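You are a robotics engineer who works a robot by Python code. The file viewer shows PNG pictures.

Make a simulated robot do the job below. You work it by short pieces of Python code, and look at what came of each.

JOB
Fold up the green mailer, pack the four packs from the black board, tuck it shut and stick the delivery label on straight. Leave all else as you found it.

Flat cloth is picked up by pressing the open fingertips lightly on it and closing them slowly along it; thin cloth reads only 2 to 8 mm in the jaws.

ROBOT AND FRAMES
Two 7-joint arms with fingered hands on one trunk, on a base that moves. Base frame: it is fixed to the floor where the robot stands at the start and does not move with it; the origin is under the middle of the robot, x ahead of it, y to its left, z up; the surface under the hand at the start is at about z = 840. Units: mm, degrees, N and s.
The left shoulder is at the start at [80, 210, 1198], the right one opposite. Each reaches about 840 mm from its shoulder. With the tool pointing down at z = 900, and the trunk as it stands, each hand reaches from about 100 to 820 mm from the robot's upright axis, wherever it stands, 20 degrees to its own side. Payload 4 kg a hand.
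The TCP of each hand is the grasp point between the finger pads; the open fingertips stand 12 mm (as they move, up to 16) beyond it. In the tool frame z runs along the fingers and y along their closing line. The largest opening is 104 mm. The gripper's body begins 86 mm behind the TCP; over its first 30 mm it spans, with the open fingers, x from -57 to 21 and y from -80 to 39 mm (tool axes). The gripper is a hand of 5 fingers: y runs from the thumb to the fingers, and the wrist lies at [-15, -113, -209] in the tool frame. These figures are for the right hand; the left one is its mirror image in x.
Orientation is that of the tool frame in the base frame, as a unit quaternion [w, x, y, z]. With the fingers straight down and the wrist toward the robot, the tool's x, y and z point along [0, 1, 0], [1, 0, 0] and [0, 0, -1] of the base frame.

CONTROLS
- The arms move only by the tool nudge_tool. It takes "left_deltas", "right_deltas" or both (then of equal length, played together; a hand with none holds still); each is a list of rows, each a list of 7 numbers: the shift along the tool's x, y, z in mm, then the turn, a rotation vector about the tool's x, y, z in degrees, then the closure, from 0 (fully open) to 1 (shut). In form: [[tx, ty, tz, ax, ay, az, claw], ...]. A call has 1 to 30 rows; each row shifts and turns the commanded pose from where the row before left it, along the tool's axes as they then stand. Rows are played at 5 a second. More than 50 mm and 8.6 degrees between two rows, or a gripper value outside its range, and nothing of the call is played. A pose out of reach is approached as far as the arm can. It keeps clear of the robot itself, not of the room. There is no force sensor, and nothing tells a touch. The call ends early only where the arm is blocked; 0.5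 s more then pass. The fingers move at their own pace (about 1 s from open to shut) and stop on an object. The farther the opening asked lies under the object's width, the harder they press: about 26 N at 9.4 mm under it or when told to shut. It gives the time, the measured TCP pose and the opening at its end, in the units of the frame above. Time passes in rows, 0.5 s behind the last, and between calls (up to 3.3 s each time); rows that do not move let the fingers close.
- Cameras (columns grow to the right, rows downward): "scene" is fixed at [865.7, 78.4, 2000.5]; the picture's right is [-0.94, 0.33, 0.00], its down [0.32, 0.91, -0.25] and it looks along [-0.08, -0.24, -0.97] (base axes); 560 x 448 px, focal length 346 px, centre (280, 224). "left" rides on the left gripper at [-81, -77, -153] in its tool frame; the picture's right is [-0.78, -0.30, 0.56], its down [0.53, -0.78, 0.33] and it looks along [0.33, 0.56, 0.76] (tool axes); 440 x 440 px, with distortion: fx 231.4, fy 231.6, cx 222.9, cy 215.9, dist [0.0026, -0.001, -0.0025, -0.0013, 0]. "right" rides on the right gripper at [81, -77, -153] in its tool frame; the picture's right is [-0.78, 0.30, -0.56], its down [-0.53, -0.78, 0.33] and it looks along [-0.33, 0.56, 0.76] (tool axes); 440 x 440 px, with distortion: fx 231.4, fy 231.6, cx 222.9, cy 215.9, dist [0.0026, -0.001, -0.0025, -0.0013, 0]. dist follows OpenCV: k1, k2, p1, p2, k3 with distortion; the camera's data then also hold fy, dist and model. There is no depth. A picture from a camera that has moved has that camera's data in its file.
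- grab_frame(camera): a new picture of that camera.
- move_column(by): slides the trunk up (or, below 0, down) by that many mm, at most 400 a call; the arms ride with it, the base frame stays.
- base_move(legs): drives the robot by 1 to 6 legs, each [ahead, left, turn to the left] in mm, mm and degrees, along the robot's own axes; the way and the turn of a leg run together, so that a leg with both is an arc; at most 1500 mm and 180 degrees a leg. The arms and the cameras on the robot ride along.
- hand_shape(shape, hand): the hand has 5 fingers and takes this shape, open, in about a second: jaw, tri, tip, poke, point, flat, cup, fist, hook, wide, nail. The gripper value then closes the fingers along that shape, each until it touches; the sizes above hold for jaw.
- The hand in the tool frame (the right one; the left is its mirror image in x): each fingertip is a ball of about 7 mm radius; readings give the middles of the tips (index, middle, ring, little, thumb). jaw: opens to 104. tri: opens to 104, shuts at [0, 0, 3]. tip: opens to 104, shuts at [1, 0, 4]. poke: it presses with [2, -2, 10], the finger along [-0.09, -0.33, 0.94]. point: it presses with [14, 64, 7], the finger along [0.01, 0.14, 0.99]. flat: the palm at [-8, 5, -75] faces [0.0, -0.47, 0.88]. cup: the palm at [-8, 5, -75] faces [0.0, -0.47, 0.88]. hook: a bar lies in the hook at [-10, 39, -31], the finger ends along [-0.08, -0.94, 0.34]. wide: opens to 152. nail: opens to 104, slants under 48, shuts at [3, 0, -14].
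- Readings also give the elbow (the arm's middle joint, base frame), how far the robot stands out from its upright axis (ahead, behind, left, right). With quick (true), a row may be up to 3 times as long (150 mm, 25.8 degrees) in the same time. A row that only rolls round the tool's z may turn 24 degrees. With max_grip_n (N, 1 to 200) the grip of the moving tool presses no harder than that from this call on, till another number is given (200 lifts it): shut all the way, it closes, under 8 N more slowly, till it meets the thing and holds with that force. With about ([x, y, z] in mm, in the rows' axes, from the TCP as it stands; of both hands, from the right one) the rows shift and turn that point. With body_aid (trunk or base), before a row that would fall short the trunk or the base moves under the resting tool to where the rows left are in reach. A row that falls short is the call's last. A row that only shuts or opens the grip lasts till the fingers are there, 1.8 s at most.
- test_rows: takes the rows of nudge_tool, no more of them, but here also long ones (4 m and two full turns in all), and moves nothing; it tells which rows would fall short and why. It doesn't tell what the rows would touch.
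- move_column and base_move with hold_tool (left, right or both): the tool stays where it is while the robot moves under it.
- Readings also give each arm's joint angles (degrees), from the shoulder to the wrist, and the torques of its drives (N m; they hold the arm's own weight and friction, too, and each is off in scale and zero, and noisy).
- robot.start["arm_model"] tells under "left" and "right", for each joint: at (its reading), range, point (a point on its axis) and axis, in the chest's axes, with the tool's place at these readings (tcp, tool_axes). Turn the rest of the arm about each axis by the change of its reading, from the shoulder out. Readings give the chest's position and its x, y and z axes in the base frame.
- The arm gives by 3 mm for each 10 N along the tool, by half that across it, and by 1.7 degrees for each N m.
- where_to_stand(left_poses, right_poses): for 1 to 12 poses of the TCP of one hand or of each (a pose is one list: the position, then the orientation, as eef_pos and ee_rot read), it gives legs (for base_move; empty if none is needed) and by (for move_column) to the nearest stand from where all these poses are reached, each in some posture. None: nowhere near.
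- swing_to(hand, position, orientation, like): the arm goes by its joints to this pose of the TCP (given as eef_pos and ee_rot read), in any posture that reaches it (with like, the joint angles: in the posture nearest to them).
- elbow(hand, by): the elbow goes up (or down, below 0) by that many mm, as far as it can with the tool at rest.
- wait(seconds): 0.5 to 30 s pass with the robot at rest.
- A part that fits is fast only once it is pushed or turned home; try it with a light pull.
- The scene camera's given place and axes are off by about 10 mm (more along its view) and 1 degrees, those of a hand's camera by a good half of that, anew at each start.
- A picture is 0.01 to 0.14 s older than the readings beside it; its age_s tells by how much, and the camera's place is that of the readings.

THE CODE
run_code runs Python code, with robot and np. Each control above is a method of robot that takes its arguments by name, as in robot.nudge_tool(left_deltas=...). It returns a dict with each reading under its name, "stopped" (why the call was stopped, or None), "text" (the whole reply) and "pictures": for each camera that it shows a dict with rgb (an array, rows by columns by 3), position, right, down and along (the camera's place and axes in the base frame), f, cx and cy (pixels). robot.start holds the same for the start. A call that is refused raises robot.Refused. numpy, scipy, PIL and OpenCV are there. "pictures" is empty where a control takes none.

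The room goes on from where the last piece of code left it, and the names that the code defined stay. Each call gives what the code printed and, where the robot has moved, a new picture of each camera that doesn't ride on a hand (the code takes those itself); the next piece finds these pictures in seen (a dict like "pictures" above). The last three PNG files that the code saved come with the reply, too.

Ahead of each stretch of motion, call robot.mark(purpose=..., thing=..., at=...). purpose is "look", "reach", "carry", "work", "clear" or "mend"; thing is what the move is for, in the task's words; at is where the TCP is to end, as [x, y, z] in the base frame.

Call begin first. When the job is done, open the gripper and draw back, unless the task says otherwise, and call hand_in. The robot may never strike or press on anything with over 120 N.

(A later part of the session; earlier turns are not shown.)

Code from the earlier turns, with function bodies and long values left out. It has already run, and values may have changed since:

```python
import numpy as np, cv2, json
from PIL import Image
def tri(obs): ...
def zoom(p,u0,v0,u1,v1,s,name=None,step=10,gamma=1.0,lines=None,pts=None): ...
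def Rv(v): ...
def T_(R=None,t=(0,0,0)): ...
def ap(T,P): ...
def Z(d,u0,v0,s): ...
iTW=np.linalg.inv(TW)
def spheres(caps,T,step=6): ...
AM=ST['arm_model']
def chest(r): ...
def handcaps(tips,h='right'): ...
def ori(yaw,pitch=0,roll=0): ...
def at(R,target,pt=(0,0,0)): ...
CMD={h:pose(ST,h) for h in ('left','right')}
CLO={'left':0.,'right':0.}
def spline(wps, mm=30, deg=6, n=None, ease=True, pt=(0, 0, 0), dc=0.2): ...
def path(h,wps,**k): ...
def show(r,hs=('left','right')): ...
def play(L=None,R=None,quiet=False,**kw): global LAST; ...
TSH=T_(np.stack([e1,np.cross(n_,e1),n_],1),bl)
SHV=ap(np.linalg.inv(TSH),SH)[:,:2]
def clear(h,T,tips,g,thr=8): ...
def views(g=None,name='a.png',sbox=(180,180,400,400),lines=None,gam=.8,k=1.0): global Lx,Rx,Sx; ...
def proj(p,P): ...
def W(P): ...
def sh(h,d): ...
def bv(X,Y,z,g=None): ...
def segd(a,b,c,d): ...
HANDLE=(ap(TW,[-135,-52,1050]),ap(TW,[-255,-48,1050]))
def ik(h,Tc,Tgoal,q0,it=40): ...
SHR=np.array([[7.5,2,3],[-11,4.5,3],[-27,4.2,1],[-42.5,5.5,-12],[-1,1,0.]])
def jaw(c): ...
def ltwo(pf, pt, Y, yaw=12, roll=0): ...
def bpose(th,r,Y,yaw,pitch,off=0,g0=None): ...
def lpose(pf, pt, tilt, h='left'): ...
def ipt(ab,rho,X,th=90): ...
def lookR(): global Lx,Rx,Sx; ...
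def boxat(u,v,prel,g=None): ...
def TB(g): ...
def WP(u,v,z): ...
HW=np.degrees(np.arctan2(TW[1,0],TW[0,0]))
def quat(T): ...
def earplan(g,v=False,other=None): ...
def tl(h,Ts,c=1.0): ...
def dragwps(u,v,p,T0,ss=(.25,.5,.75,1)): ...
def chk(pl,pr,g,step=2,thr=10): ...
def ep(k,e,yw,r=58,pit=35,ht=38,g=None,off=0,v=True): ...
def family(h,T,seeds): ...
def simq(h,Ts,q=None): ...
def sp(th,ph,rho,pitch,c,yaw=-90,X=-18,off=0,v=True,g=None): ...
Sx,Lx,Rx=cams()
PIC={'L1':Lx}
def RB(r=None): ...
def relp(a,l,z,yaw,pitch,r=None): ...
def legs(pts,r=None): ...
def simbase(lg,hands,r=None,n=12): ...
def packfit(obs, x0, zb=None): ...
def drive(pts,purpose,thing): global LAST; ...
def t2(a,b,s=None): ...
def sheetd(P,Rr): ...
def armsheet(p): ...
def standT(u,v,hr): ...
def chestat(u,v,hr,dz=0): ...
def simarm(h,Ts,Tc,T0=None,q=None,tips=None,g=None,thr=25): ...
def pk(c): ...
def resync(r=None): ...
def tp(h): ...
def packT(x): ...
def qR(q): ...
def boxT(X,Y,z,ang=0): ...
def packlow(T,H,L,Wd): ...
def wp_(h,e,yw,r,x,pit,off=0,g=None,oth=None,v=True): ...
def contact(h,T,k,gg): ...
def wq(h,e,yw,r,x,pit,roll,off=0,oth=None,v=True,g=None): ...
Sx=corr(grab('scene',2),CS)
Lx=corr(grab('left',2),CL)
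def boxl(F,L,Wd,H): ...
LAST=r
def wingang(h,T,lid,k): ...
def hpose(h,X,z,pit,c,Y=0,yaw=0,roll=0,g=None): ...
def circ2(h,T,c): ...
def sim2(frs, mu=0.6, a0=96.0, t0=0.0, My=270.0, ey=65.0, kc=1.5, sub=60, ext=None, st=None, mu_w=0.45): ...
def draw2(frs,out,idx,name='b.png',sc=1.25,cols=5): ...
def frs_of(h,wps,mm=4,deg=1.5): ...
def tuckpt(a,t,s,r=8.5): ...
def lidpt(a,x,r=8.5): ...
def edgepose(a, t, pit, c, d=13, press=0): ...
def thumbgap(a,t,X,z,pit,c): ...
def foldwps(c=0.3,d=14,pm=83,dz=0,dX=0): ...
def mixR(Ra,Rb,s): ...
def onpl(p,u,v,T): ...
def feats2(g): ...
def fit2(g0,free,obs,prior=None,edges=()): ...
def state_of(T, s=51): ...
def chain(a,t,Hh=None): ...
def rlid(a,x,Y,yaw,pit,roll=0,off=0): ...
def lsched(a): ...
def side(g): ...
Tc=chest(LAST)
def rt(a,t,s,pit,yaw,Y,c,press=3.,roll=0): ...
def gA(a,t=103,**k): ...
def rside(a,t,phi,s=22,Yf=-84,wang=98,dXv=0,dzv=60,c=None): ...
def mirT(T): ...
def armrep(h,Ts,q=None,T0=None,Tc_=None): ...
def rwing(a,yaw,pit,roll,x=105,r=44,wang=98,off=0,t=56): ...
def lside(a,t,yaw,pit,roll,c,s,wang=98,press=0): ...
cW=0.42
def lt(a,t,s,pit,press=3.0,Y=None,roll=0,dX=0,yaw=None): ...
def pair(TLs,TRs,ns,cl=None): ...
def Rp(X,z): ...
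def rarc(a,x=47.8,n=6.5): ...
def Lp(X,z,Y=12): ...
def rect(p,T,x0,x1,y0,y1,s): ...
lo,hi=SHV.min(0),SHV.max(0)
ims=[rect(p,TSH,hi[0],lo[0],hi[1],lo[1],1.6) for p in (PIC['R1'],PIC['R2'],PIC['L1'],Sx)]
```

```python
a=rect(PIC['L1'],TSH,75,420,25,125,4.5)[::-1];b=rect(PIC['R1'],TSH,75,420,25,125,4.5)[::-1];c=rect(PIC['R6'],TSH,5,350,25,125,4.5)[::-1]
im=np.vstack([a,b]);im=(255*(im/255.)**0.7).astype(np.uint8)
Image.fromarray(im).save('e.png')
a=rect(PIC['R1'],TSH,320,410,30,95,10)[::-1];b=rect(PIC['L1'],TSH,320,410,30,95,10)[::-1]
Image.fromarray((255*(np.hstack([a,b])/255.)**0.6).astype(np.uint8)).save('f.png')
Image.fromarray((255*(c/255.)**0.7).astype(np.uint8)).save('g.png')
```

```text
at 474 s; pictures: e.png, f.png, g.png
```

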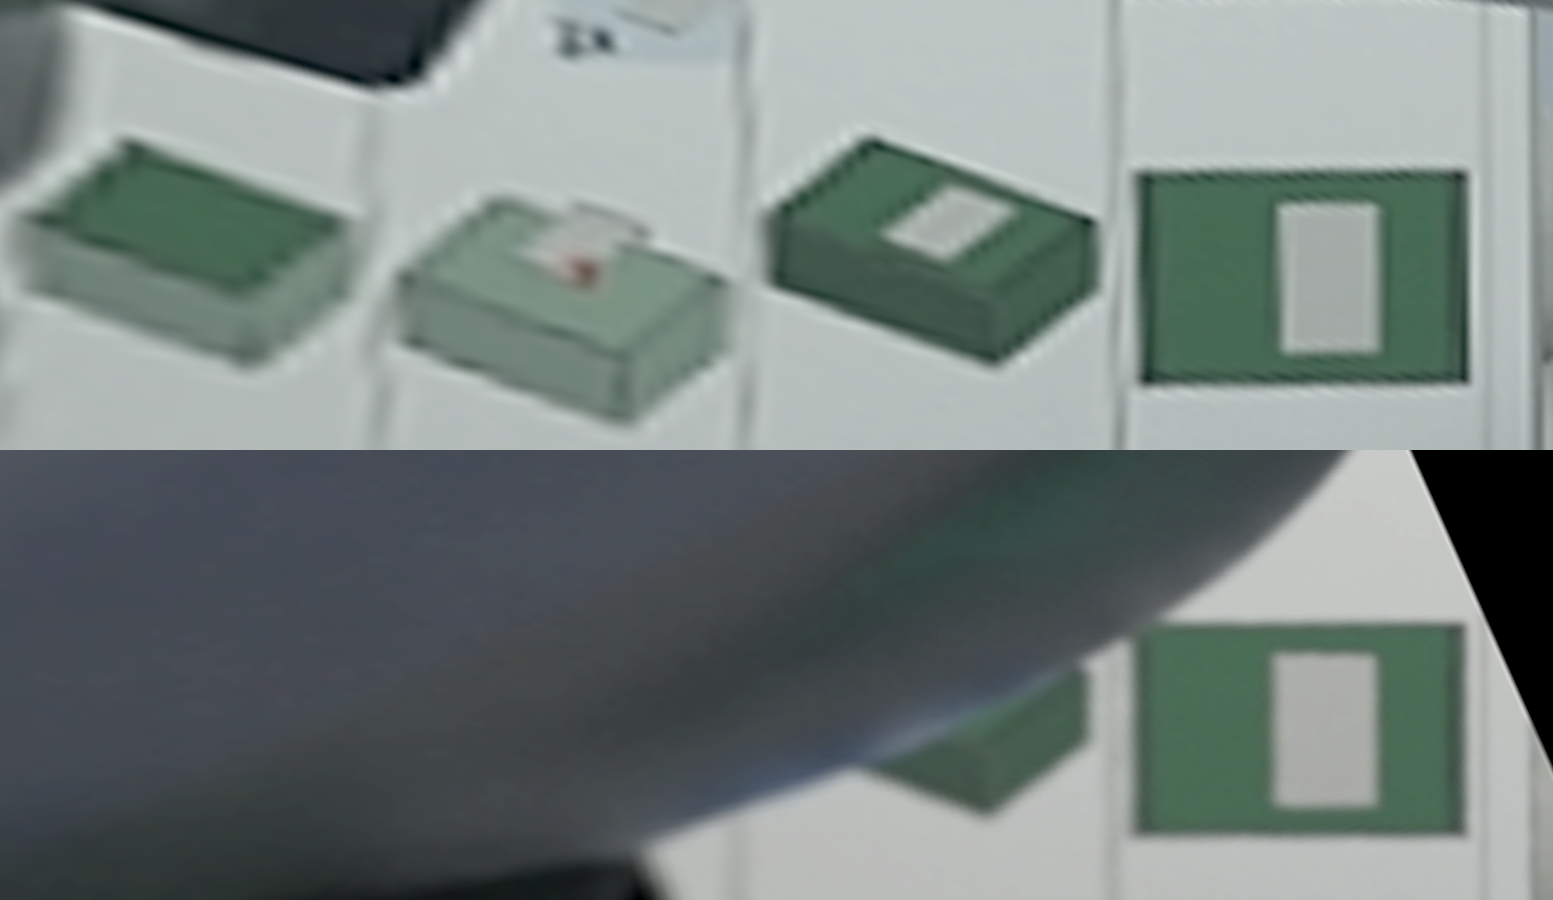

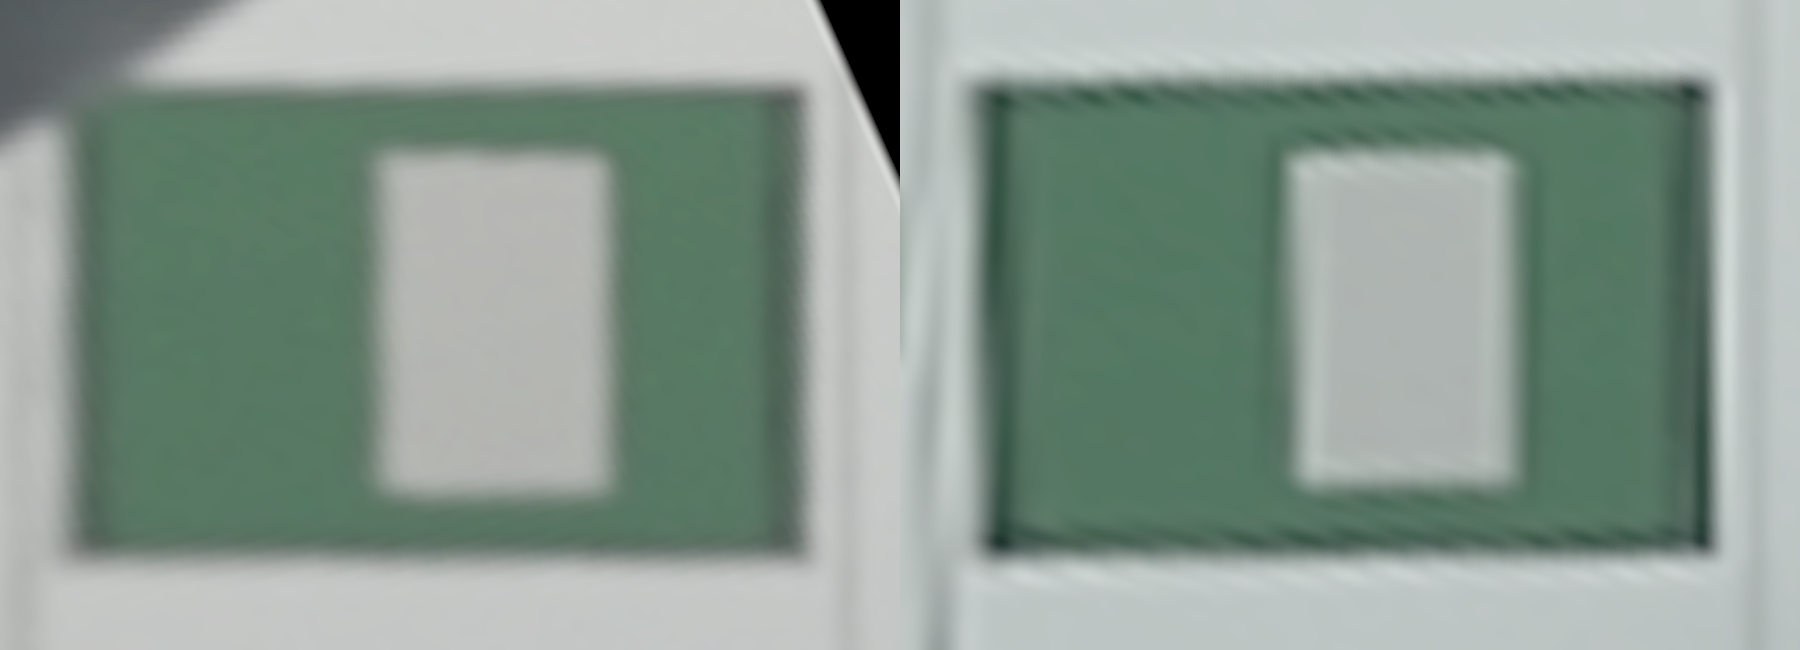

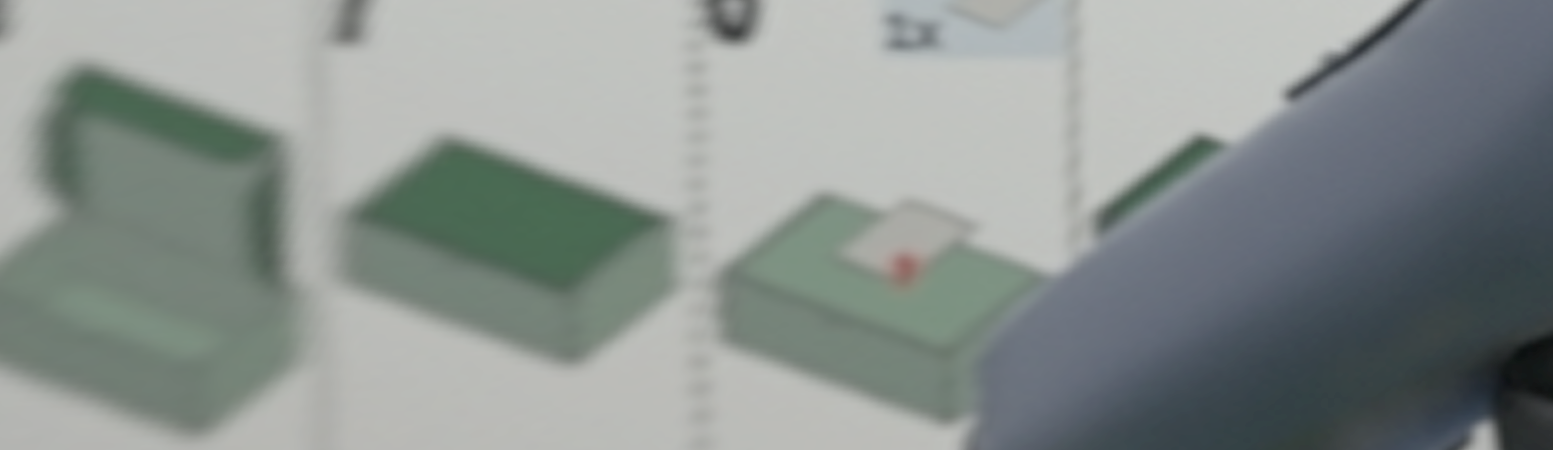

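```python
zoom(PIC['L5'],120,35,270,185,6,'e.png',step=10,gamma=.6)
a=zoom(PIC['L3'],180,0,380,230,4,step=20,gamma=.7);b=zoom(PIC['L4'],100,60,300,290,4,step=20,gamma=.7);Image.fromarray(np.hstack([a,b])).save('f.png')
a=zoom(PIC['R3'],20,0,250,150,4,step=20,gamma=.7);b=zoom(PIC['R5'],150,0,380,150,4,step=20,gamma=.7);Image.fromarray(np.hstack([a,b])).save('g.png')
```

```text
at 474 s; pictures: e.png, f.png, g.png
```

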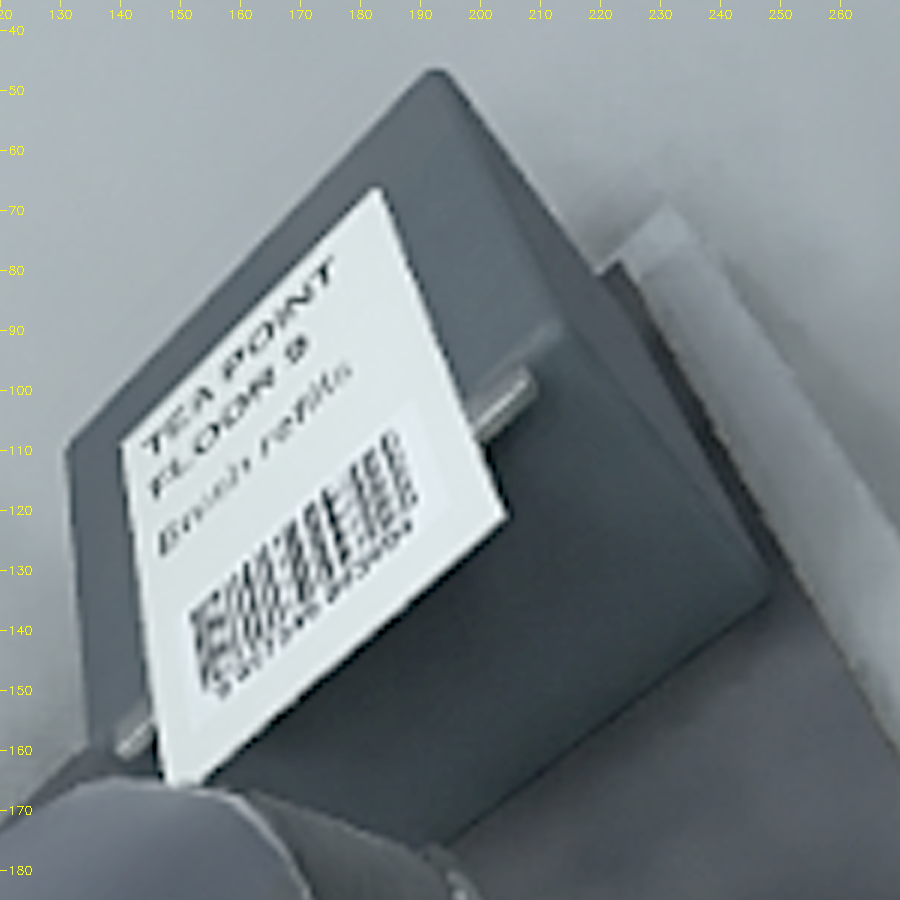

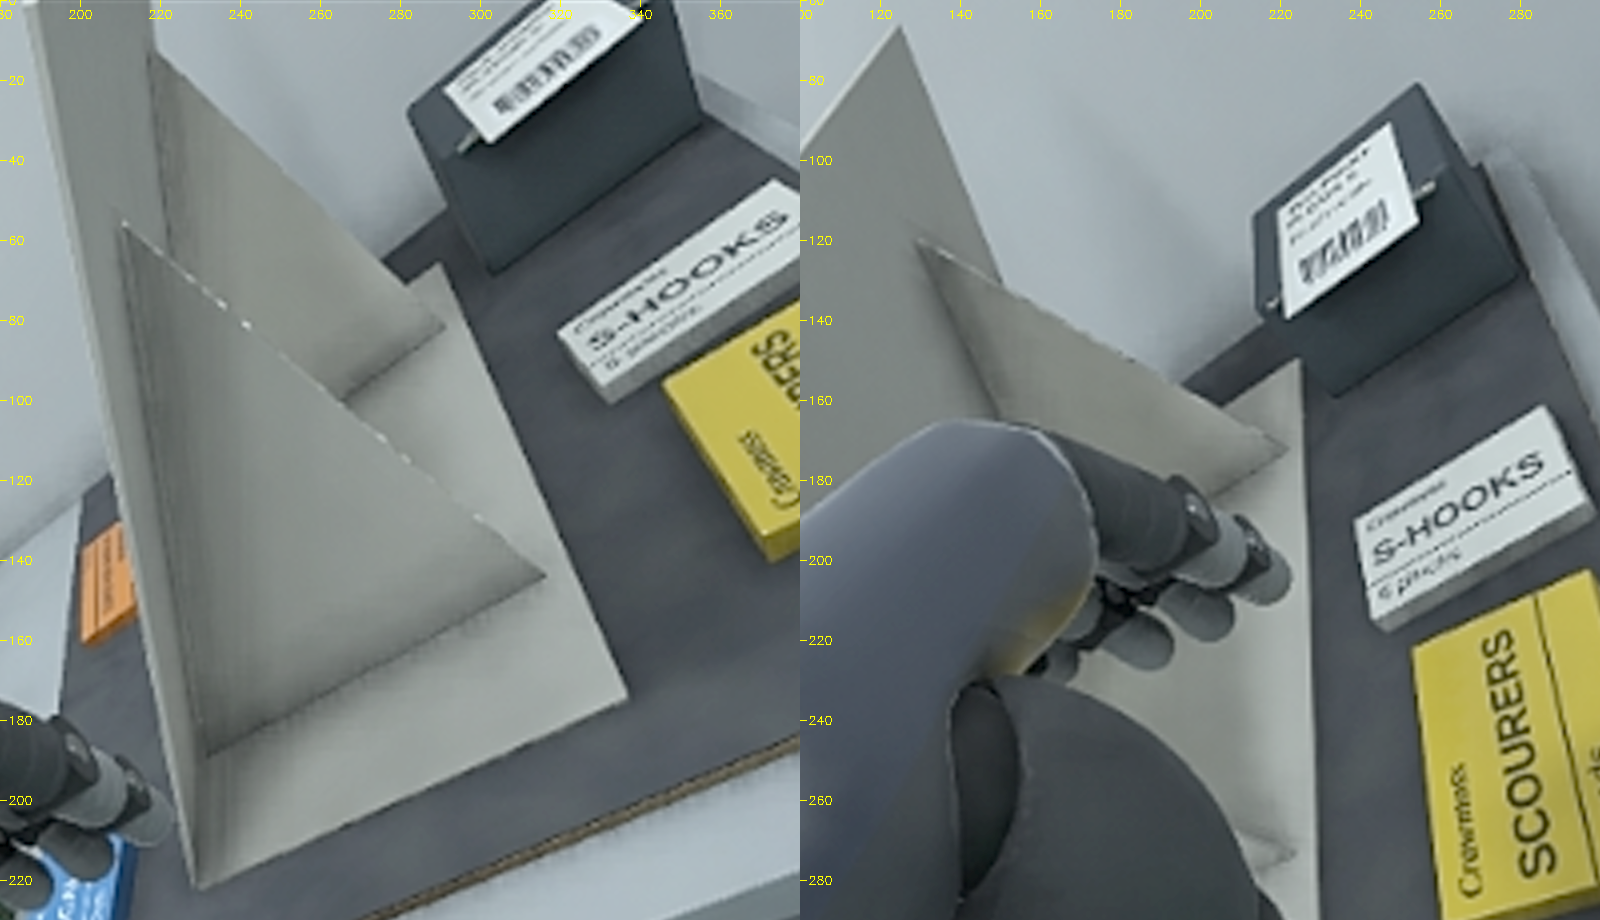

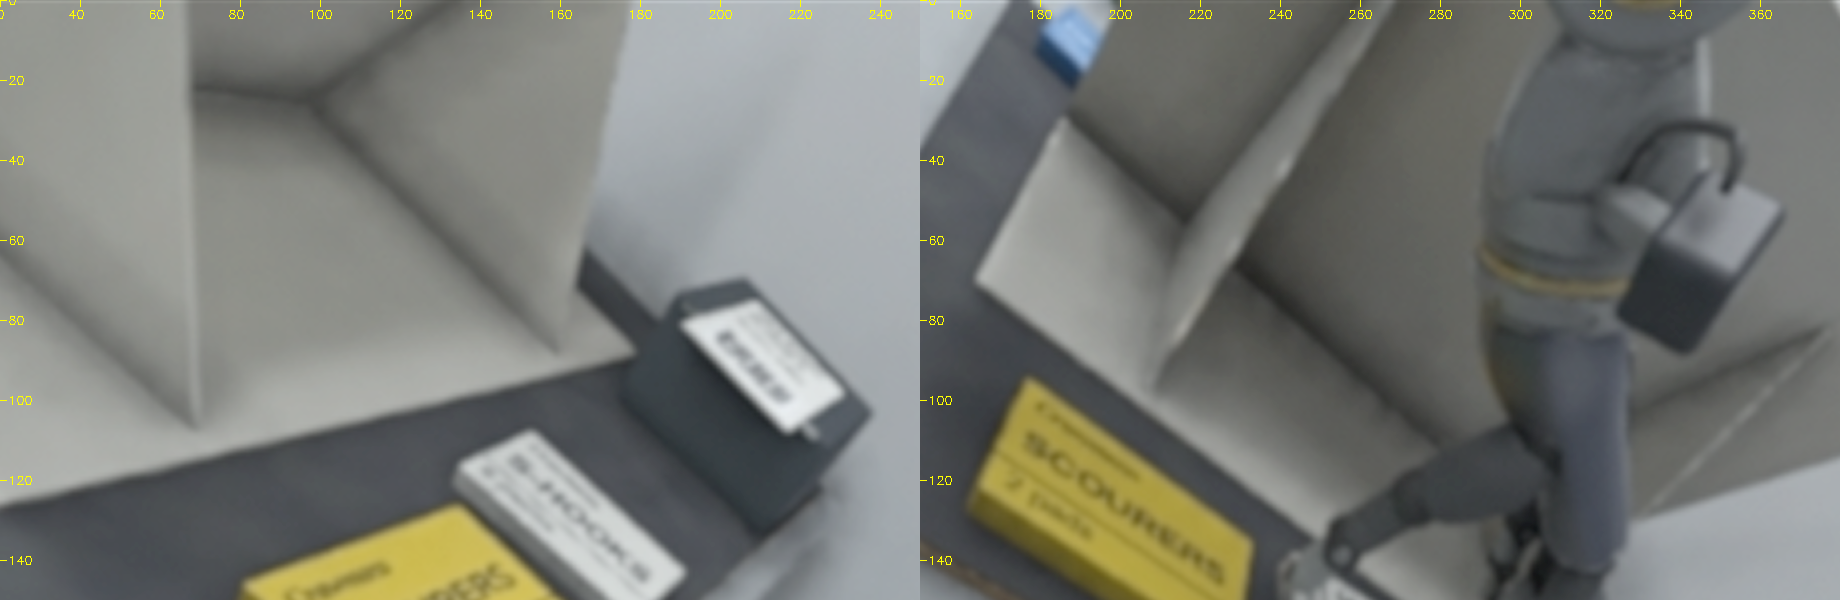

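```python
def o5(u,v): return (PIC['L5'],120+u/6,35+v/6)
def o4(u,v): return (PIC['L4'],100+(u-800)/4,60+v/4)
def o3(u,v): return (PIC['L3'],180+u/4,v/4)
def r3(u,v): return (PIC['R3'],20+u/4,v/4)
def tw(o):
    r=tri(o);P=r[0] if isinstance(r,tuple) else r;return W(P).round(1),[np.round(proj(p,P)-[u,v],1).tolist() for p,u,v in o]
for n,o in dict(FL=[o5(121,443),o4(1277,206),o3(445,90),r3(752,301)],FR=[o5(378,186),o4(1390,123),r3(845,391)],NR=[o5(508,517),o4(1419,222),r3(790,435)],NL=[o4(1286,319),o3(492,145),r3(680,319)],
   rodR=[o5(530,385),o4(1436,187),r3(817,436)],rodL=[o5(120,748),o4(1268,304),o3(458,150)],dispFR=[o5(770,595),o4(1524,268),o3(703,125),r3(760,530)],
   rib1f=[o3(547,577),r3(199,431),o4(1297,853)],rib2f=[o3(446,325),r3(560,352),o4(1289,449)],rib2t=[o4(918,238),o3(150,48)]).items(): print(n,*tw(o))
print(W(ap(TSH,onpl(PIC['L3'],180+122/4,222/4,TSH))).round())
```

```text
FL [ 523.4 -973.3  921.2] [[0.1, 0.8], [0.1, 0.9], [-0.7, -0.3], [1.0, 0.4]]
FR [  505.1 -1052.5   927.5] [[-0.8, 1.4], [-0.1, -0.8], [0.0, 0.6]]
NR [  406.5 -1050.5   919.7] [[-0.1, 0.3], [0.6, -0.7], [-0.5, -0.4]]
NL [ 400.9 -972.5  922.2] [[-0.2, 0.4], [-0.5, -0.8], [-0.0, 1.0]]
rodR [  423.2 -1062.6   922.9] [[-0.3, 1.9], [-0.3, -1.5], [-0.3, 0.6]]
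rodL [ 434.4 -960.7  918.9] [[0.5, 0.3], [0.1, 0.1], [-0.3, -0.3]]
dispFR [  441.1 -1071.    846.7] [[-0.7, -0.9], [-1.3, 1.1], [0.2, -1.3], [-0.0, 1.5]]
rib1f [ 166.5 -907.7  848.9] [[-0.1, -0.4], [-0.9, 0.1], [0.2, -0.4]]
rib2f [ 418.  -919.2  850.8] [[0.0, -0.4], [-0.7, 0.6], [-0.3, -0.5]]
rib2t [ 423.8 -857.3 1053.5] [[0.6, 0.5], [-0.4, -0.6]]
[ 122. -856. 1064.]
at 474 s; pictures: none, as the robot has not moved
```

```python
RIBS=[(WP(167,-908,849),WP(170,-848,1055)),(WP(418,-919,851),WP(423,-857,1054))]
def ribd(h,T,tips):
    P,Rr,N=spheres(handcaps(tips,h),T,8);o=999
    for a,b in RIBS:
        s=np.clip((P-a)@(b-a)/((b-a)@(b-a)),0,1);o=min(o,(np.linalg.norm(P-a-s[:,None]*(b-a),axis=1)-Rr).min())
    return round(o)
def lab(u=415,v=-1012,z=921,pit=63,yaw=0): return at(ori(HW+yaw,pit),WP(u,v,z),(0,0,3))
def fromq(h,Tc_,Ts,q,T0):
    rg=np.array(AM[h]['range']);o=dict(lim=99,e=0,sheet=999,q6=999,low=999,axis=999);q=np.array(q,float)
    for T in Ts:
        for Ti,_ in spline([(T0,0),(T,0)],mm=25,deg=6,ease=False):
            q,e,p=ik(h,Tc_,Ti,q);o['e']=max(o['e'],e);o['sheet']=min(o['sheet'],armsheet(p));o['lim']=min(o['lim'],np.minimum(q-rg[:,0],rg[:,1]-q).min());o['q6']=min(o['q6'],abs(q[5]))
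            S=np.array([W(x) for x in np.linspace(p[3],p[5],8)]);m=(S[:,0]>-45)&(S[:,1]>-1150);o['low']=min([o['low']]+list(S[m,2]-849-48));o['axis']=min(o['axis'],np.linalg.norm((p[3]-Tc_[:3,3])[:2]))
        T0=T
    return {k:round(float(v)) for k,v in o.items()},q,W(p[3]).round().tolist()
RT=relp(520,-200,1000,5,45)
o,qT,e=fromq('right',Tc,[sh('right',[0,0,50]),RT],LAST['right_joint angles'],CMD['right']);print(o,qT.round(),e,W(RT[:3,3]).round())
for u in (-350,):
  for v in (-780,-850,-920):
    for hr in (-15,0,15):
        Tc2=chestat(u,v,hr);T0=standT(u,v,hr)@np.linalg.inv(RB())@RT
        o,q,e=fromq('right',Tc2,[lab(300,-1035,945,58),lab()],qT,T0);print(v,hr,W(T0[:3,3]).round(),o,q.round().astype(int).tolist(),e)
print(ribd('right',lab(),jaw(.7)),clear('right',lab(),jaw(.7),None,60))
```

```text
{'lim': 13, 'e': 0, 'sheet': 72, 'q6': 40, 'low': 38, 'axis': 201} [ 45.  -3. -38. 123.  18. -40. -17.] [-206.0, -629.0, 898.0] [ 216. -416. 1000.]
-780 -15 [  100. -1108.  1000.] {'lim': 23, 'e': 0, 'sheet': 152, 'q6': 0, 'low': 19, 'axis': 216} [-14, 49, 5, 25, -12, 27, 7] [-118.0, -1008.0, 983.0]
-780 0 [ 170. -980. 1000.] {'lim': 30, 'e': 0, 'sheet': 145, 'q6': 1, 'low': 19, 'axis': 213} [23, 37, -39, 49, 41, 20, -18] [-122.0, -1068.0, 947.0]
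-780 15 [ 204. -839. 1000.] {'lim': 10, 'e': 0, 'sheet': 68, 'q6': 9, 'low': 17, 'axis': 194} [29, 23, -7, 64, 154, -15, -151] [-124.0, -990.0, 913.0]
-850 -15 [  100. -1178.  1000.] {'lim': 16, 'e': 0, 'sheet': 172, 'q6': 12, 'low': 19, 'axis': 213} [-11, 52, -44, 24, -119, -32, 156] [-104.0, -1105.0, 1001.0]
-850 0 [  170. -1050.  1000.] {'lim': 27, 'e': 0, 'sheet': 172, 'q6': 6, 'low': 19, 'axis': 212} [10, 36, -31, 49, -127, -23, 145] [-116.0, -1100.0, 943.0]
-850 15 [ 204. -909. 1000.] {'lim': 27, 'e': 0, 'sheet': 112, 'q6': 1, 'low': 16, 'axis': 196} [24, 23, -16, 65, 27, 14, -21] [-125.0, -1055.0, 912.0]
-920 -15 [  100. -1248.  1000.] {'lim': 14, 'e': 0, 'sheet': 172, 'q6': 24, 'low': 19, 'axis': 210} [-21, 57, -53, 16, -101, -38, 150] [-86.0, -1136.0, 1022.0]
-920 0 [  170. -1120.  1000.] {'lim': 29, 'e': 0, 'sheet': 172, 'q6': 19, 'low': 19, 'axis': 211} [6, 41, -46, 46, -100, -34, 130] [-89.0, -1166.0, 961.0]
-920 15 [ 204. -979. 1000.] {'lim': 29, 'e': 0, 'sheet': 163, 'q6': 12, 'low': 19, 'axis': 201} [32, 29, -47, 63, -102, -29, 122] [-97.0, -1156.0, 927.0]
49 {'table': ('wr', 34.6)}
at 474 s; pictures: none, as the robot has not moved
```

```python
B_=RB();ln=[]
for z,col in ((200,(255,0,0)),):
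    for a in (200,300):
        ln.append((ap(B_,[[a,-300,z],[a,300,z]]),col))
    ln.append((ap(B_,[[-270,-300,z],[300,-300,z]]),col));ln.append((ap(B_,[[-270,300,z],[300,300,z]]),col))
ln.append((np.array([WP(0,-1100,200),WP(0,0,200)]),(0,255,0)))
zoom(Sx,320,160,520,340,5,'e.png',step=20,gamma=.7,lines=ln)
print([k for k in robot.start if k not in('pictures','arm_model','text')]);print(robot.start['stands out'],robot.start['robot x, y, heading'],W([0,0,0]).round())
```

```text
['stopped', 'clock', 'left_eef_pos', 'left_ee_rot', 'left_finger_gap', 'left_shape', 'left_fingertips', 'left_joint angles', 'left_joint torques', 'left_elbow', 'right_eef_pos', 'right_ee_rot', 'right_finger_gap', 'right_shape', 'right_fingertips', 'right_joint angles', 'right_joint torques', 'right_elbow', 'trunk travel left (down, up)', 'robot x, y, heading', 'stands out', 'chest position', 'chest axes']
[601.0, 270.0, 346.0, 278.0] [-4.3, 7.6, 0.3] [-531. -531.    0.]
at 474 s; pictures: e.png
```

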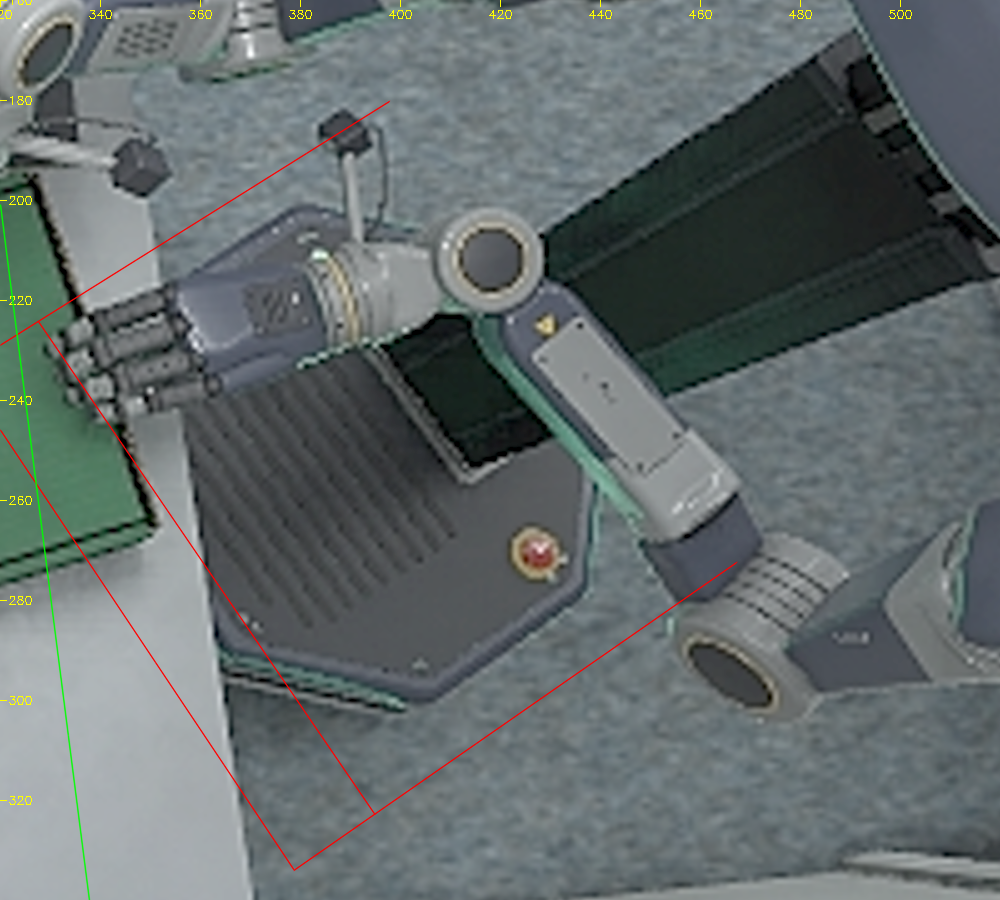

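```python
for LTp in [(470,-40,990,0,55)]:
    LT_=relp(*LTp);o,qT,e=fromq('left',Tc,[sh('left',[-15,0,40]),LT_],LAST['left_joint angles'],CMD['left']);print(o,qT.round(),e,W(LT_[:3,3]).round())
    for u in (-340,):
      for v in (-940,-1000,-1060):
        for hr in (-25,-12,0):
            Tc2=chestat(u,v,hr);T0=standT(u,v,hr)@np.linalg.inv(RB())@LT_
            o,q,e=fromq('left',Tc2,[lab(300,-1020,945,58),lab()],qT,T0);print(v,hr,W(T0[:3,3]).round(),o,q.round().astype(int).tolist(),e)
print(ribd('left',lab(),jaw(.7)),clear('left',lab(),jaw(.7),None,60))
```

```text
{'lim': 42, 'e': 0, 'sheet': 330, 'q6': 59, 'low': 999, 'axis': 221} [-37.   5. -21. 105. -78. -59.  68.] [-355.0, -246.0, 897.0] [  99. -296.  990.]
-940 -25 [   69. -1175.   990.] {'lim': 42, 'e': 0, 'sheet': 80, 'q6': 34, 'low': 19, 'axis': 226} [-6, 26, 0, 59, -115, -34, 114] [-84.0, -843.0, 919.0]
-940 -12 [  111. -1077.   990.] {'lim': 41, 'e': 0, 'sheet': 61, 'q6': 39, 'low': 19, 'axis': 226} [-15, 38, -11, 43, -112, -40, 119] [-71.0, -826.0, 947.0]
-940 0 [ 130. -980.  990.] {'lim': 19, 'e': 0, 'sheet': 45, 'q6': 42, 'low': 19, 'axis': 224} [-27, 52, -20, 21, -111, -45, 130] [-61.0, -828.0, 996.0]
-1000 -25 [   69. -1235.   990.] {'lim': 40, 'e': 0, 'sheet': 106, 'q6': 25, 'low': 14, 'axis': 222} [-2, 21, 6, 67, -122, -25, 119] [-105.0, -886.0, 909.0]
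-1000 -12 [  111. -1137.   990.] {'lim': 43, 'e': 0, 'sheet': 89, 'q6': 30, 'low': 19, 'axis': 227} [-10, 31, -6, 53, -118, -31, 120] [-94.0, -861.0, 929.0]
-1000 0 [  130. -1040.   990.] {'lim': 34, 'e': 0, 'sheet': 71, 'q6': 34, 'low': 19, 'axis': 225} [-20, 42, -16, 36, -116, -37, 128] [-84.0, -850.0, 963.0]
-1060 -25 [   69. -1295.   990.] {'lim': 28, 'e': 0, 'sheet': 128, 'q6': 16, 'low': 11, 'axis': 216} [3, 17, 10, 72, -136, -17, 132] [-119.0, -933.0, 904.0]
-1060 -12 [  111. -1197.   990.] {'lim': 36, 'e': 0, 'sheet': 112, 'q6': 21, 'low': 19, 'axis': 225} [-4, 26, -2, 60, -128, -23, 128] [-111.0, -903.0, 919.0]
-1060 0 [  130. -1100.   990.] {'lim': 40, 'e': 0, 'sheet': 96, 'q6': 25, 'low': 19, 'axis': 227} [-13, 37, -12, 45, -124, -29, 131] [-103.0, -884.0, 944.0]
63 {'table': ('wr', 34.6)}
at 474 s; pictures: none, as the robot has not moved
```

```python
Bi=np.linalg.inv(RB());print(ap(Bi,CMD['left'][:3,3]).round(),ap(Bi,CMD['right'][:3,3]).round())
LT_=relp(420,-95,975,-10,52)
wl=[sh('left',bv(-3,0,22)),LT_];RT=sh('right',bv(-10,-15,62))
pl=path('left',wl,mm=16);pr=path('right',[RT],n=len(pl))
chk(pl,pr,gA(0,90),step=1,thr=12);print(armrep('left',wl),armrep('right',[RT]))
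robot.mark(purpose='clear',thing='green mailer',at=LT_[:3,3].tolist())
play(pl,pr)
views(gA(0,90),sbox=(230,160,400,320))
```

```text
[ 360. -177.  896.] [ 467. -250.  936.]
0 {'lid': ('f0c', 0.8), 'tuck': ('f0c', 9.8)} {'lid': ('f0c', 9.8)} ('f0c', 'tb', 84)
1 {} {} ('f0c', 'tb', 84)
2 {} {} ('f0c', 'tb', 83)
3 {} {} ('f0c', 'tb', 84)
4 {} {} ('f0c', 'tb', 87)
5 {} {} ('f0c', 'f0c', 90)
6 {} {} ('f0c', 'f0b', 93)
7 {} {} ('f0c', 'f0b', 99)
8 {} {} ('f0c', 'f0b', 109)
9 {} {} ('f0c', 'f0b', 120)
10 {} {} ('f0c', 'f0b', 127)
({'lim': 40, 'e': 0, 'sheet': 324, 'axis': 220, 'handle': 165, 'q6': 59}, [-41, 3, -25, 107, -75, -59, 67], [-362.0, -243.0, 897.0]) ({'lim': 10, 'e': 0, 'sheet': 68, 'axis': 362, 'handle': 534, 'q6': 99}, [49, 38, -29, 112, 52, -105, -20], [-16.0, -701.0, 950.0])
left tcp [630.9, 11.8, 975.2] err [-0.2  1.3  0.2] [ 0.   0.2 -0.3] gap 60.1 q [-41, 3, -26, 107, -75, -59, 66] elbW [-363. -241.  897.]
right tcp [702.4, -144.1, 998.9] err [1.5 0.9 0.7] [ 0.2  0.1 -0.1] gap 0.1 q [50, 38, -29, 112, 52, -105, -20] elbW [ -19. -701.  954.]
at 481 s; pictures: scene, a.png, s.png
```

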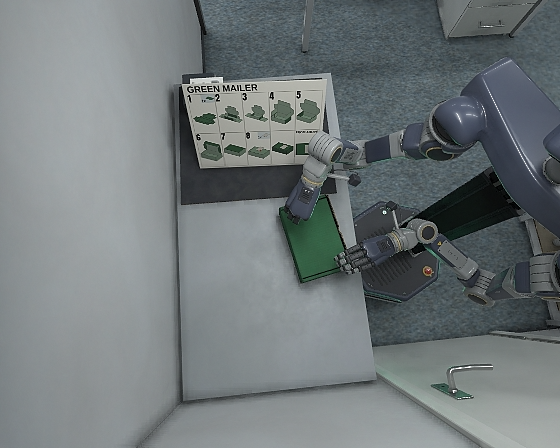

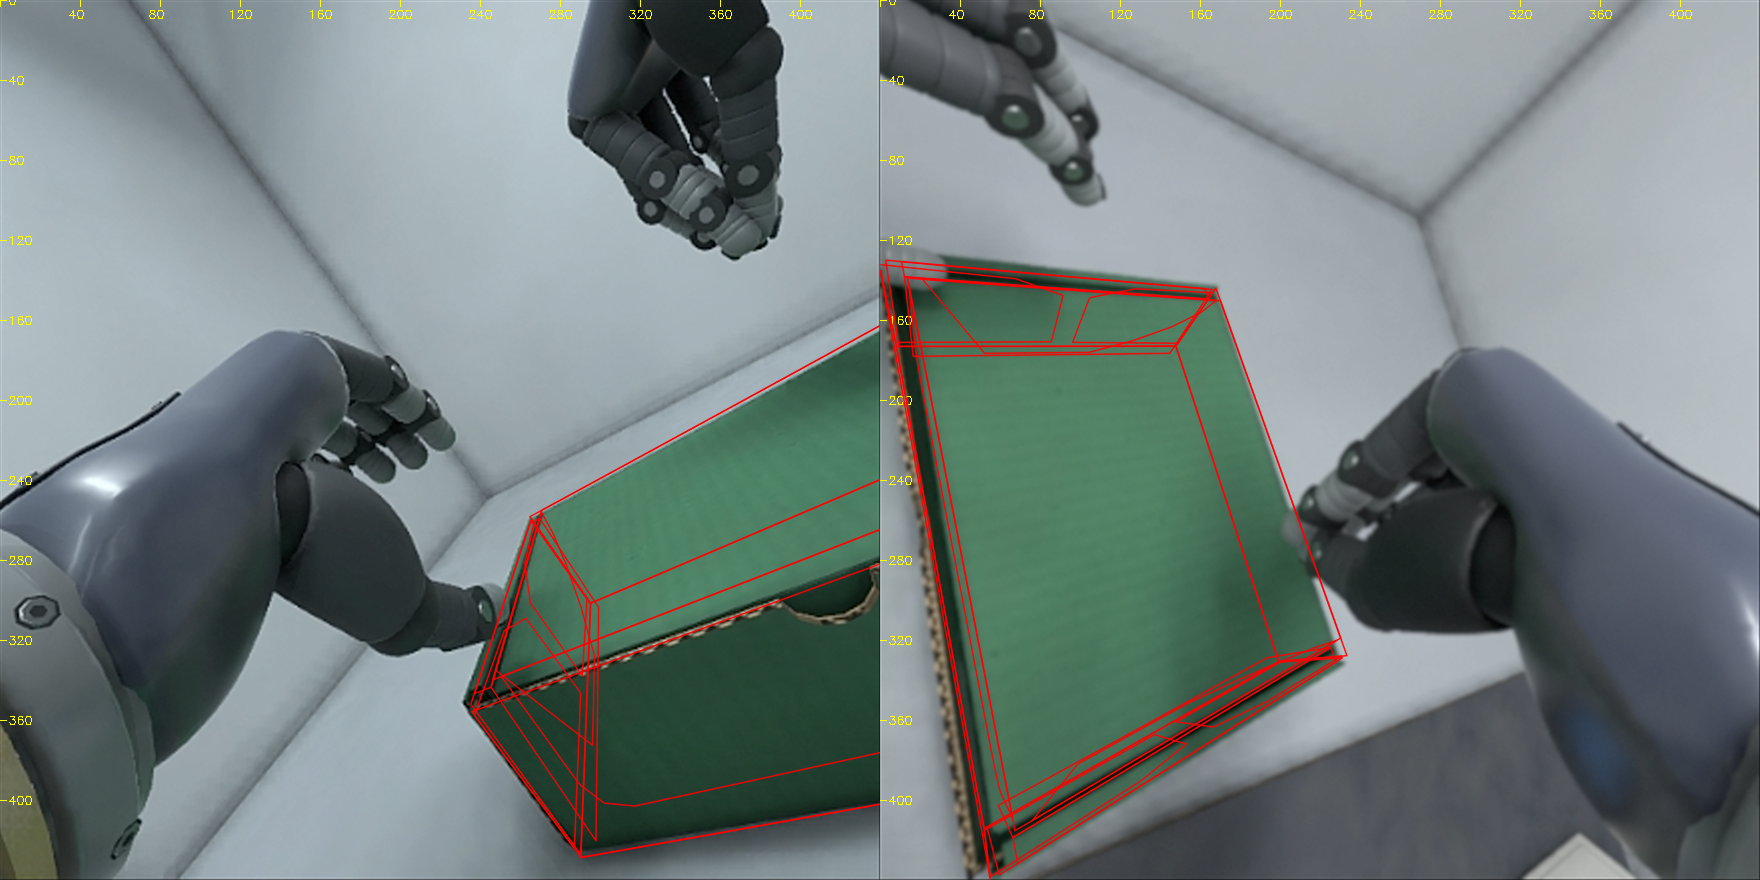

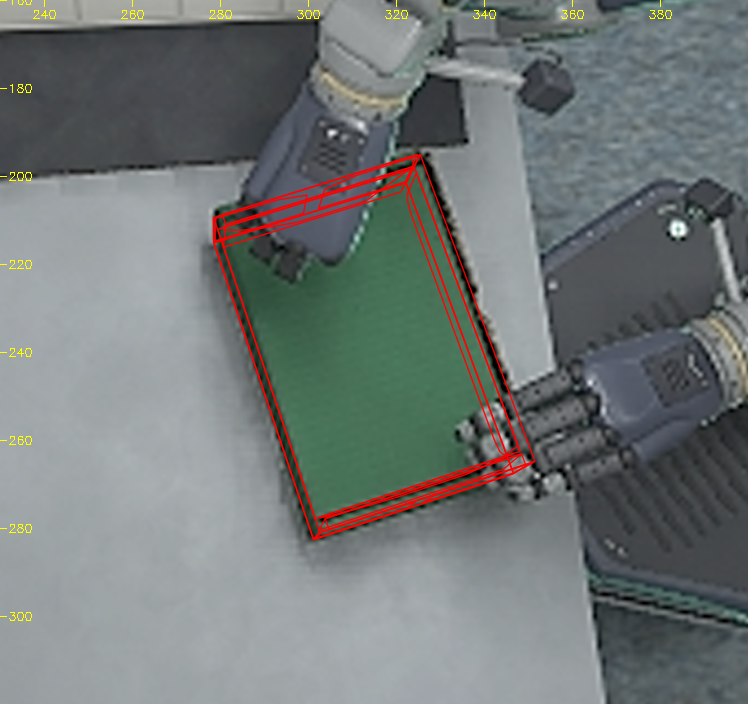

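```python
PIC['S9'],PIC['L9'],PIC['R9']=Sx,Lx,Rx
g=fit2(gA(0,90),['X','Y','psi','B','F','lid'],[(Sx,Z(dict(cBL=(313,540),ftR=(424,152)),230,160,4.4)),(Lx,dict(ftL=(233.5,351),cFL=(289,426),nL=(389.5,301),nR=(439,282))),(Rx,dict(ftR=(46,436),lfR=(63,409)))],
  edges=[(Rx,'tuck',None,(24,200)),(Rx,'tuck',None,(48,340)),(Rx,'lid',None,(181,190)),(Lx,'lid',None,(350,213))],prior=dict(B=1.5,F=2,X=5,Y=3,psi=2,lid=3))
side(g);print(W([g['X'],g['Y'],840]).round(1),g['psi']-HW)
PA=[(-515,-560,14),(-525,-880,-8),(-340,-960,-14)]
lg=legs(PA);print(np.round(lg))
G=g;GB=dict(G)
print(simbase(lg,dict(left=(CMD['left'],jaw(cW)),right=(CMD['right'],SHR))))
def simarmbase(lg,n=12):
    B0=RB();B=B0.copy();o={h:999 for h in CMD};Pq={h:ik(h,Tc,CMD[h],LAST[h+'_joint angles'])[2] for h in CMD};hd=999
    for a,l,t in lg:
        for i in range(n):
            B=B@T_(Rv([0,0,t/n/2]))@T_(None,(a/n,l/n,0))@T_(Rv([0,0,t/n/2]))
            for h in CMD:
                p=ap(B@np.linalg.inv(B0),Pq[h]);o[h]=min(o[h],armsheet(p));hd=min(hd,segd(p[3],p[5],*HANDLE)-55,segd(p[1],p[3],*HANDLE)-60)
    return o,round(hd)
Tc=chest(LAST);print(simarmbase(lg))
```

```text
X=677.7(0.9) Y=-86.9(0.5) psi=-2.3(0.3) B=91.4(0.9) F=88.5(0.9) lid=98.8(1.6) rms 1.3 {'ftL': [1.0, 4.3]}
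{'H': [78.3, 75.8], 'E': [-73.4, 48.4], 'tip': [-61.8, -15.6], 'Ftop': [-81.9, 72.7]} alpha -10.2
[[-103.3, 93.0, 69.0], [-103.5, 110.0, 67.9], [-106.8, 125.6, 63.5], [-117.3, 140.1, 56.5]]
[ 147.9 -450.4  840. ] 11.840168222763921
[[-196.  -20.  -13.]
 [ -27. -321.  -22.]
 [ 197.  -43.   -6.]]
({'left sheet': 132, 'left F': 24, 'left lid': 47, 'left tuck': 50, 'left L': 44, 'left Lg': 37, 'left Li': 37, 'left WL': 58, 'left FL': 45, 'right sheet': 46}, array([-340., -960.,    0.]), {'left': array([   44., -1154.,   975.]), 'right': array([   37., -1324.,   998.])})
({'left': 234, 'right': 78}, 179)
at 481 s; pictures: none, as the robot has not moved
```

```python
G.update(lid=90.5,B=90.,tuck=92);GB=dict(G)
lg=legs(PA);B0=RB();B1=standT(*PA[-1])
robot.mark(purpose='reach',thing='delivery label',at=lab()[:3,3].tolist())
r=robot.base_move(legs=lg);LAST=r;D=RB(r)@np.linalg.inv(B0)
for h in CMD: CMD[h]=D@CMD[h]
print('stopped',r['stopped'],'base W',W(RB()[:3,3]).round(),round(r['robot x, y, heading'][2]-HW,1));show(r)
resync();Tc=chest(LAST)
LABL=lambda u0=403,u1=521,v=-1012,z=921:[(np.array([WP(u0,v-39.5,z),WP(u1,v-39.5,z),WP(u1,v+39.5,z),WP(u0,v+39.5,z),WP(u0,v-39.5,z)]),(255,0,0))]
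views(None,sbox=(160,40,360,300),lines=LABL(),k=.9)
```

```text
stopped None base W [-334. -966.    0.] -13.8
left tcp [415.6, -746.7, 975.0] err [ 4.3  3.4 -0. ] [ 0.1 -0.1  0.2] gap 60.1 q [-41, 3, -26, 106, -76, -60, 67] elbW [-200. -774.  897.]
right tcp [369.0, -911.4, 999.2] err [6.2 2.1 1. ] [-0.1  0.   0.1] gap 0.1 q [50, 39, -29, 112, 52, -105, -20] elbW [ -236. -1344.   953.]
at 491 s; pictures: scene, a.png, s.png
```

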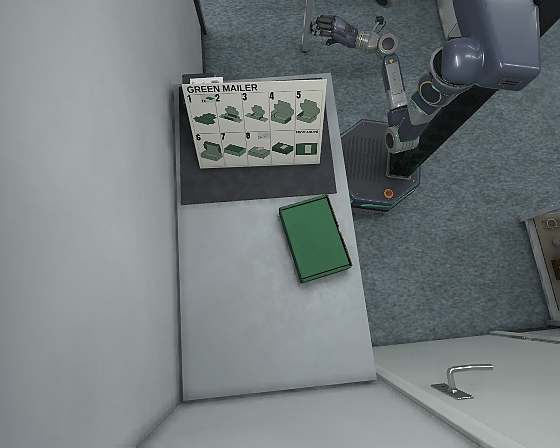

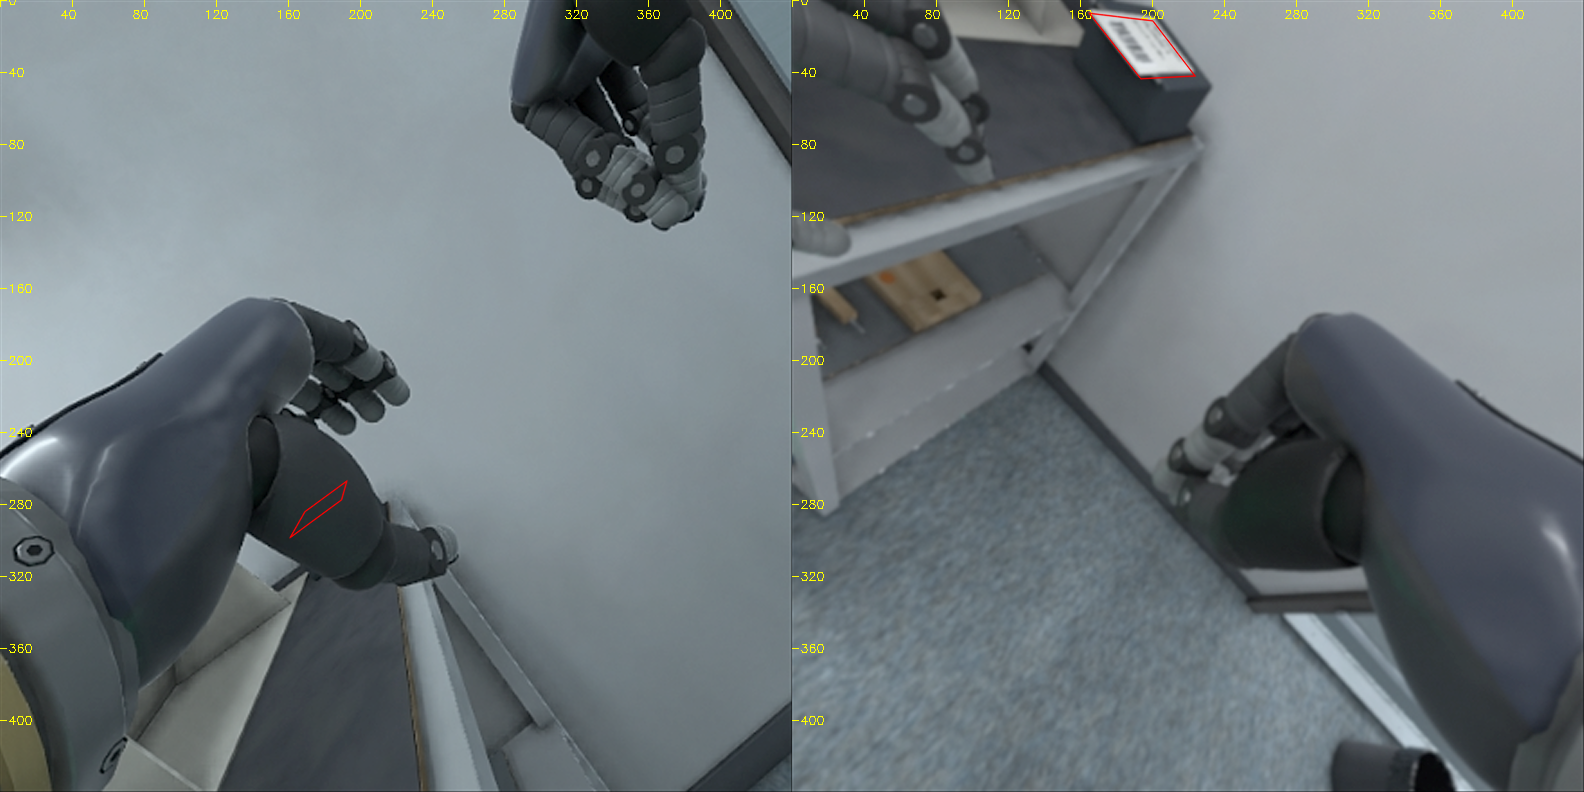

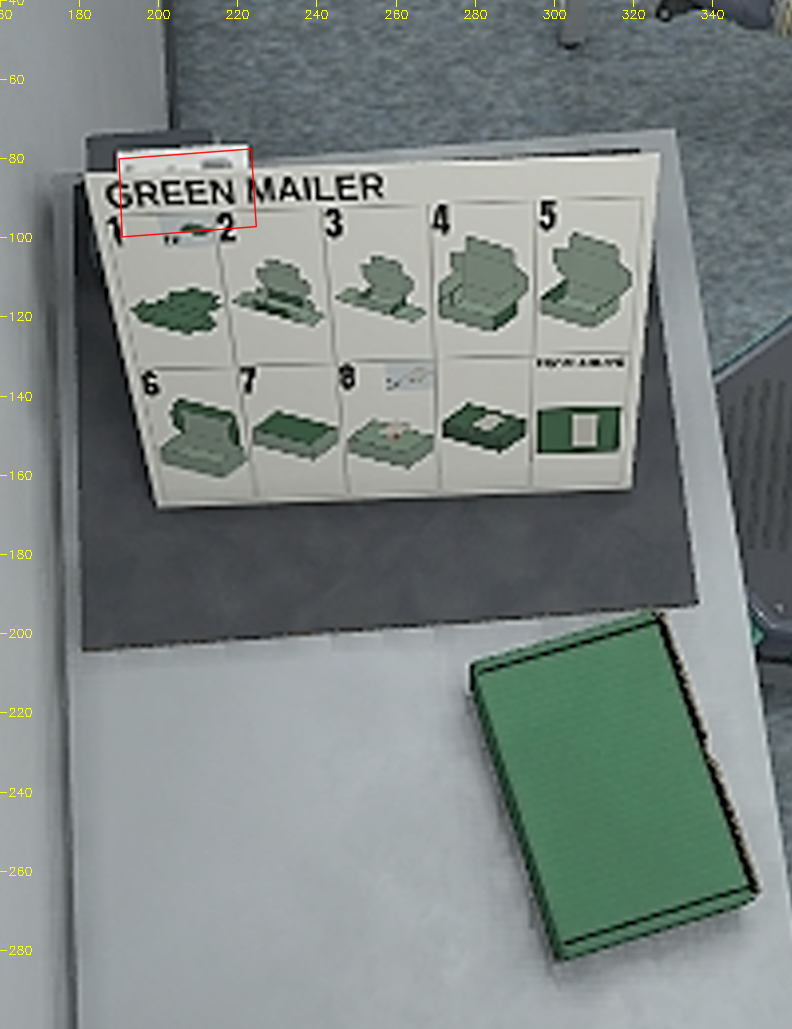

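```python
PIC['S10'],PIC['R10']=Sx,Rx
PG=lab(325,-1012,958,60)
wl=[(at(ori(HW-8,56),WP(190,-1065,975)),0.35),(PG,0.65)]
print(armrep('left',[w[0] for w in wl]+[lab()]))
r=robot.hand_shape(shape='tri',hand='left');LAST=r;CLO['left']=0.0;print(r['left_fingertips'],r['left_finger_gap'])
pl=path('left',wl,mm=30)
print([round(c,2) for T,c in pl],min(ribd('left',T,jaw(0)) for T,c in pl),[clear('left',T,jaw(0),None,30) for T,c in pl[::3]])
play(pl)
print(LAST['left_fingertips'])
views(None,sbox=(160,40,360,300),lines=LABL(),k=.9)
zoom(Lx,220,150,400,330,5,'b.png',step=10,gamma=.7)
```

```text
({'lim': 41, 'e': 0, 'sheet': 74, 'axis': 326, 'handle': 665, 'q6': 35}, [-12, 31, -7, 52, -114, -36, 117], [-81.0, -838.0, 931.0])
[[-9.6, 57.1, 2.8], [7.5, 59.0, 3.9], [24.9, -7.5, -53.4], [37.3, -8.9, -55.7], [0.0, -58.8, 1.9]] 98.3
[0.03, 0.08, 0.14, 0.21, 0.27, 0.33, 0.39, 0.45, 0.51, 0.57, 0.62, 0.65] 82 [{}, {}, {}, {}]
left tcp [710.2, -675.4, 960.6] err [ 0.  -1.3  1.1] [-0.1 -0.   0.3] gap 35.1 q [-18, 17, -8, 81, -89, -39, 86] elbW [-145. -813.  905.]
[[-8.0, 22.9, 3.6], [9.0, 21.4, 3.4], [24.9, -7.6, -56.9], [36.8, -7.6, -63.0], [0.3, -22.5, 2.6]]
at 497 s; pictures: scene, a.png, s.png, b.png
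```

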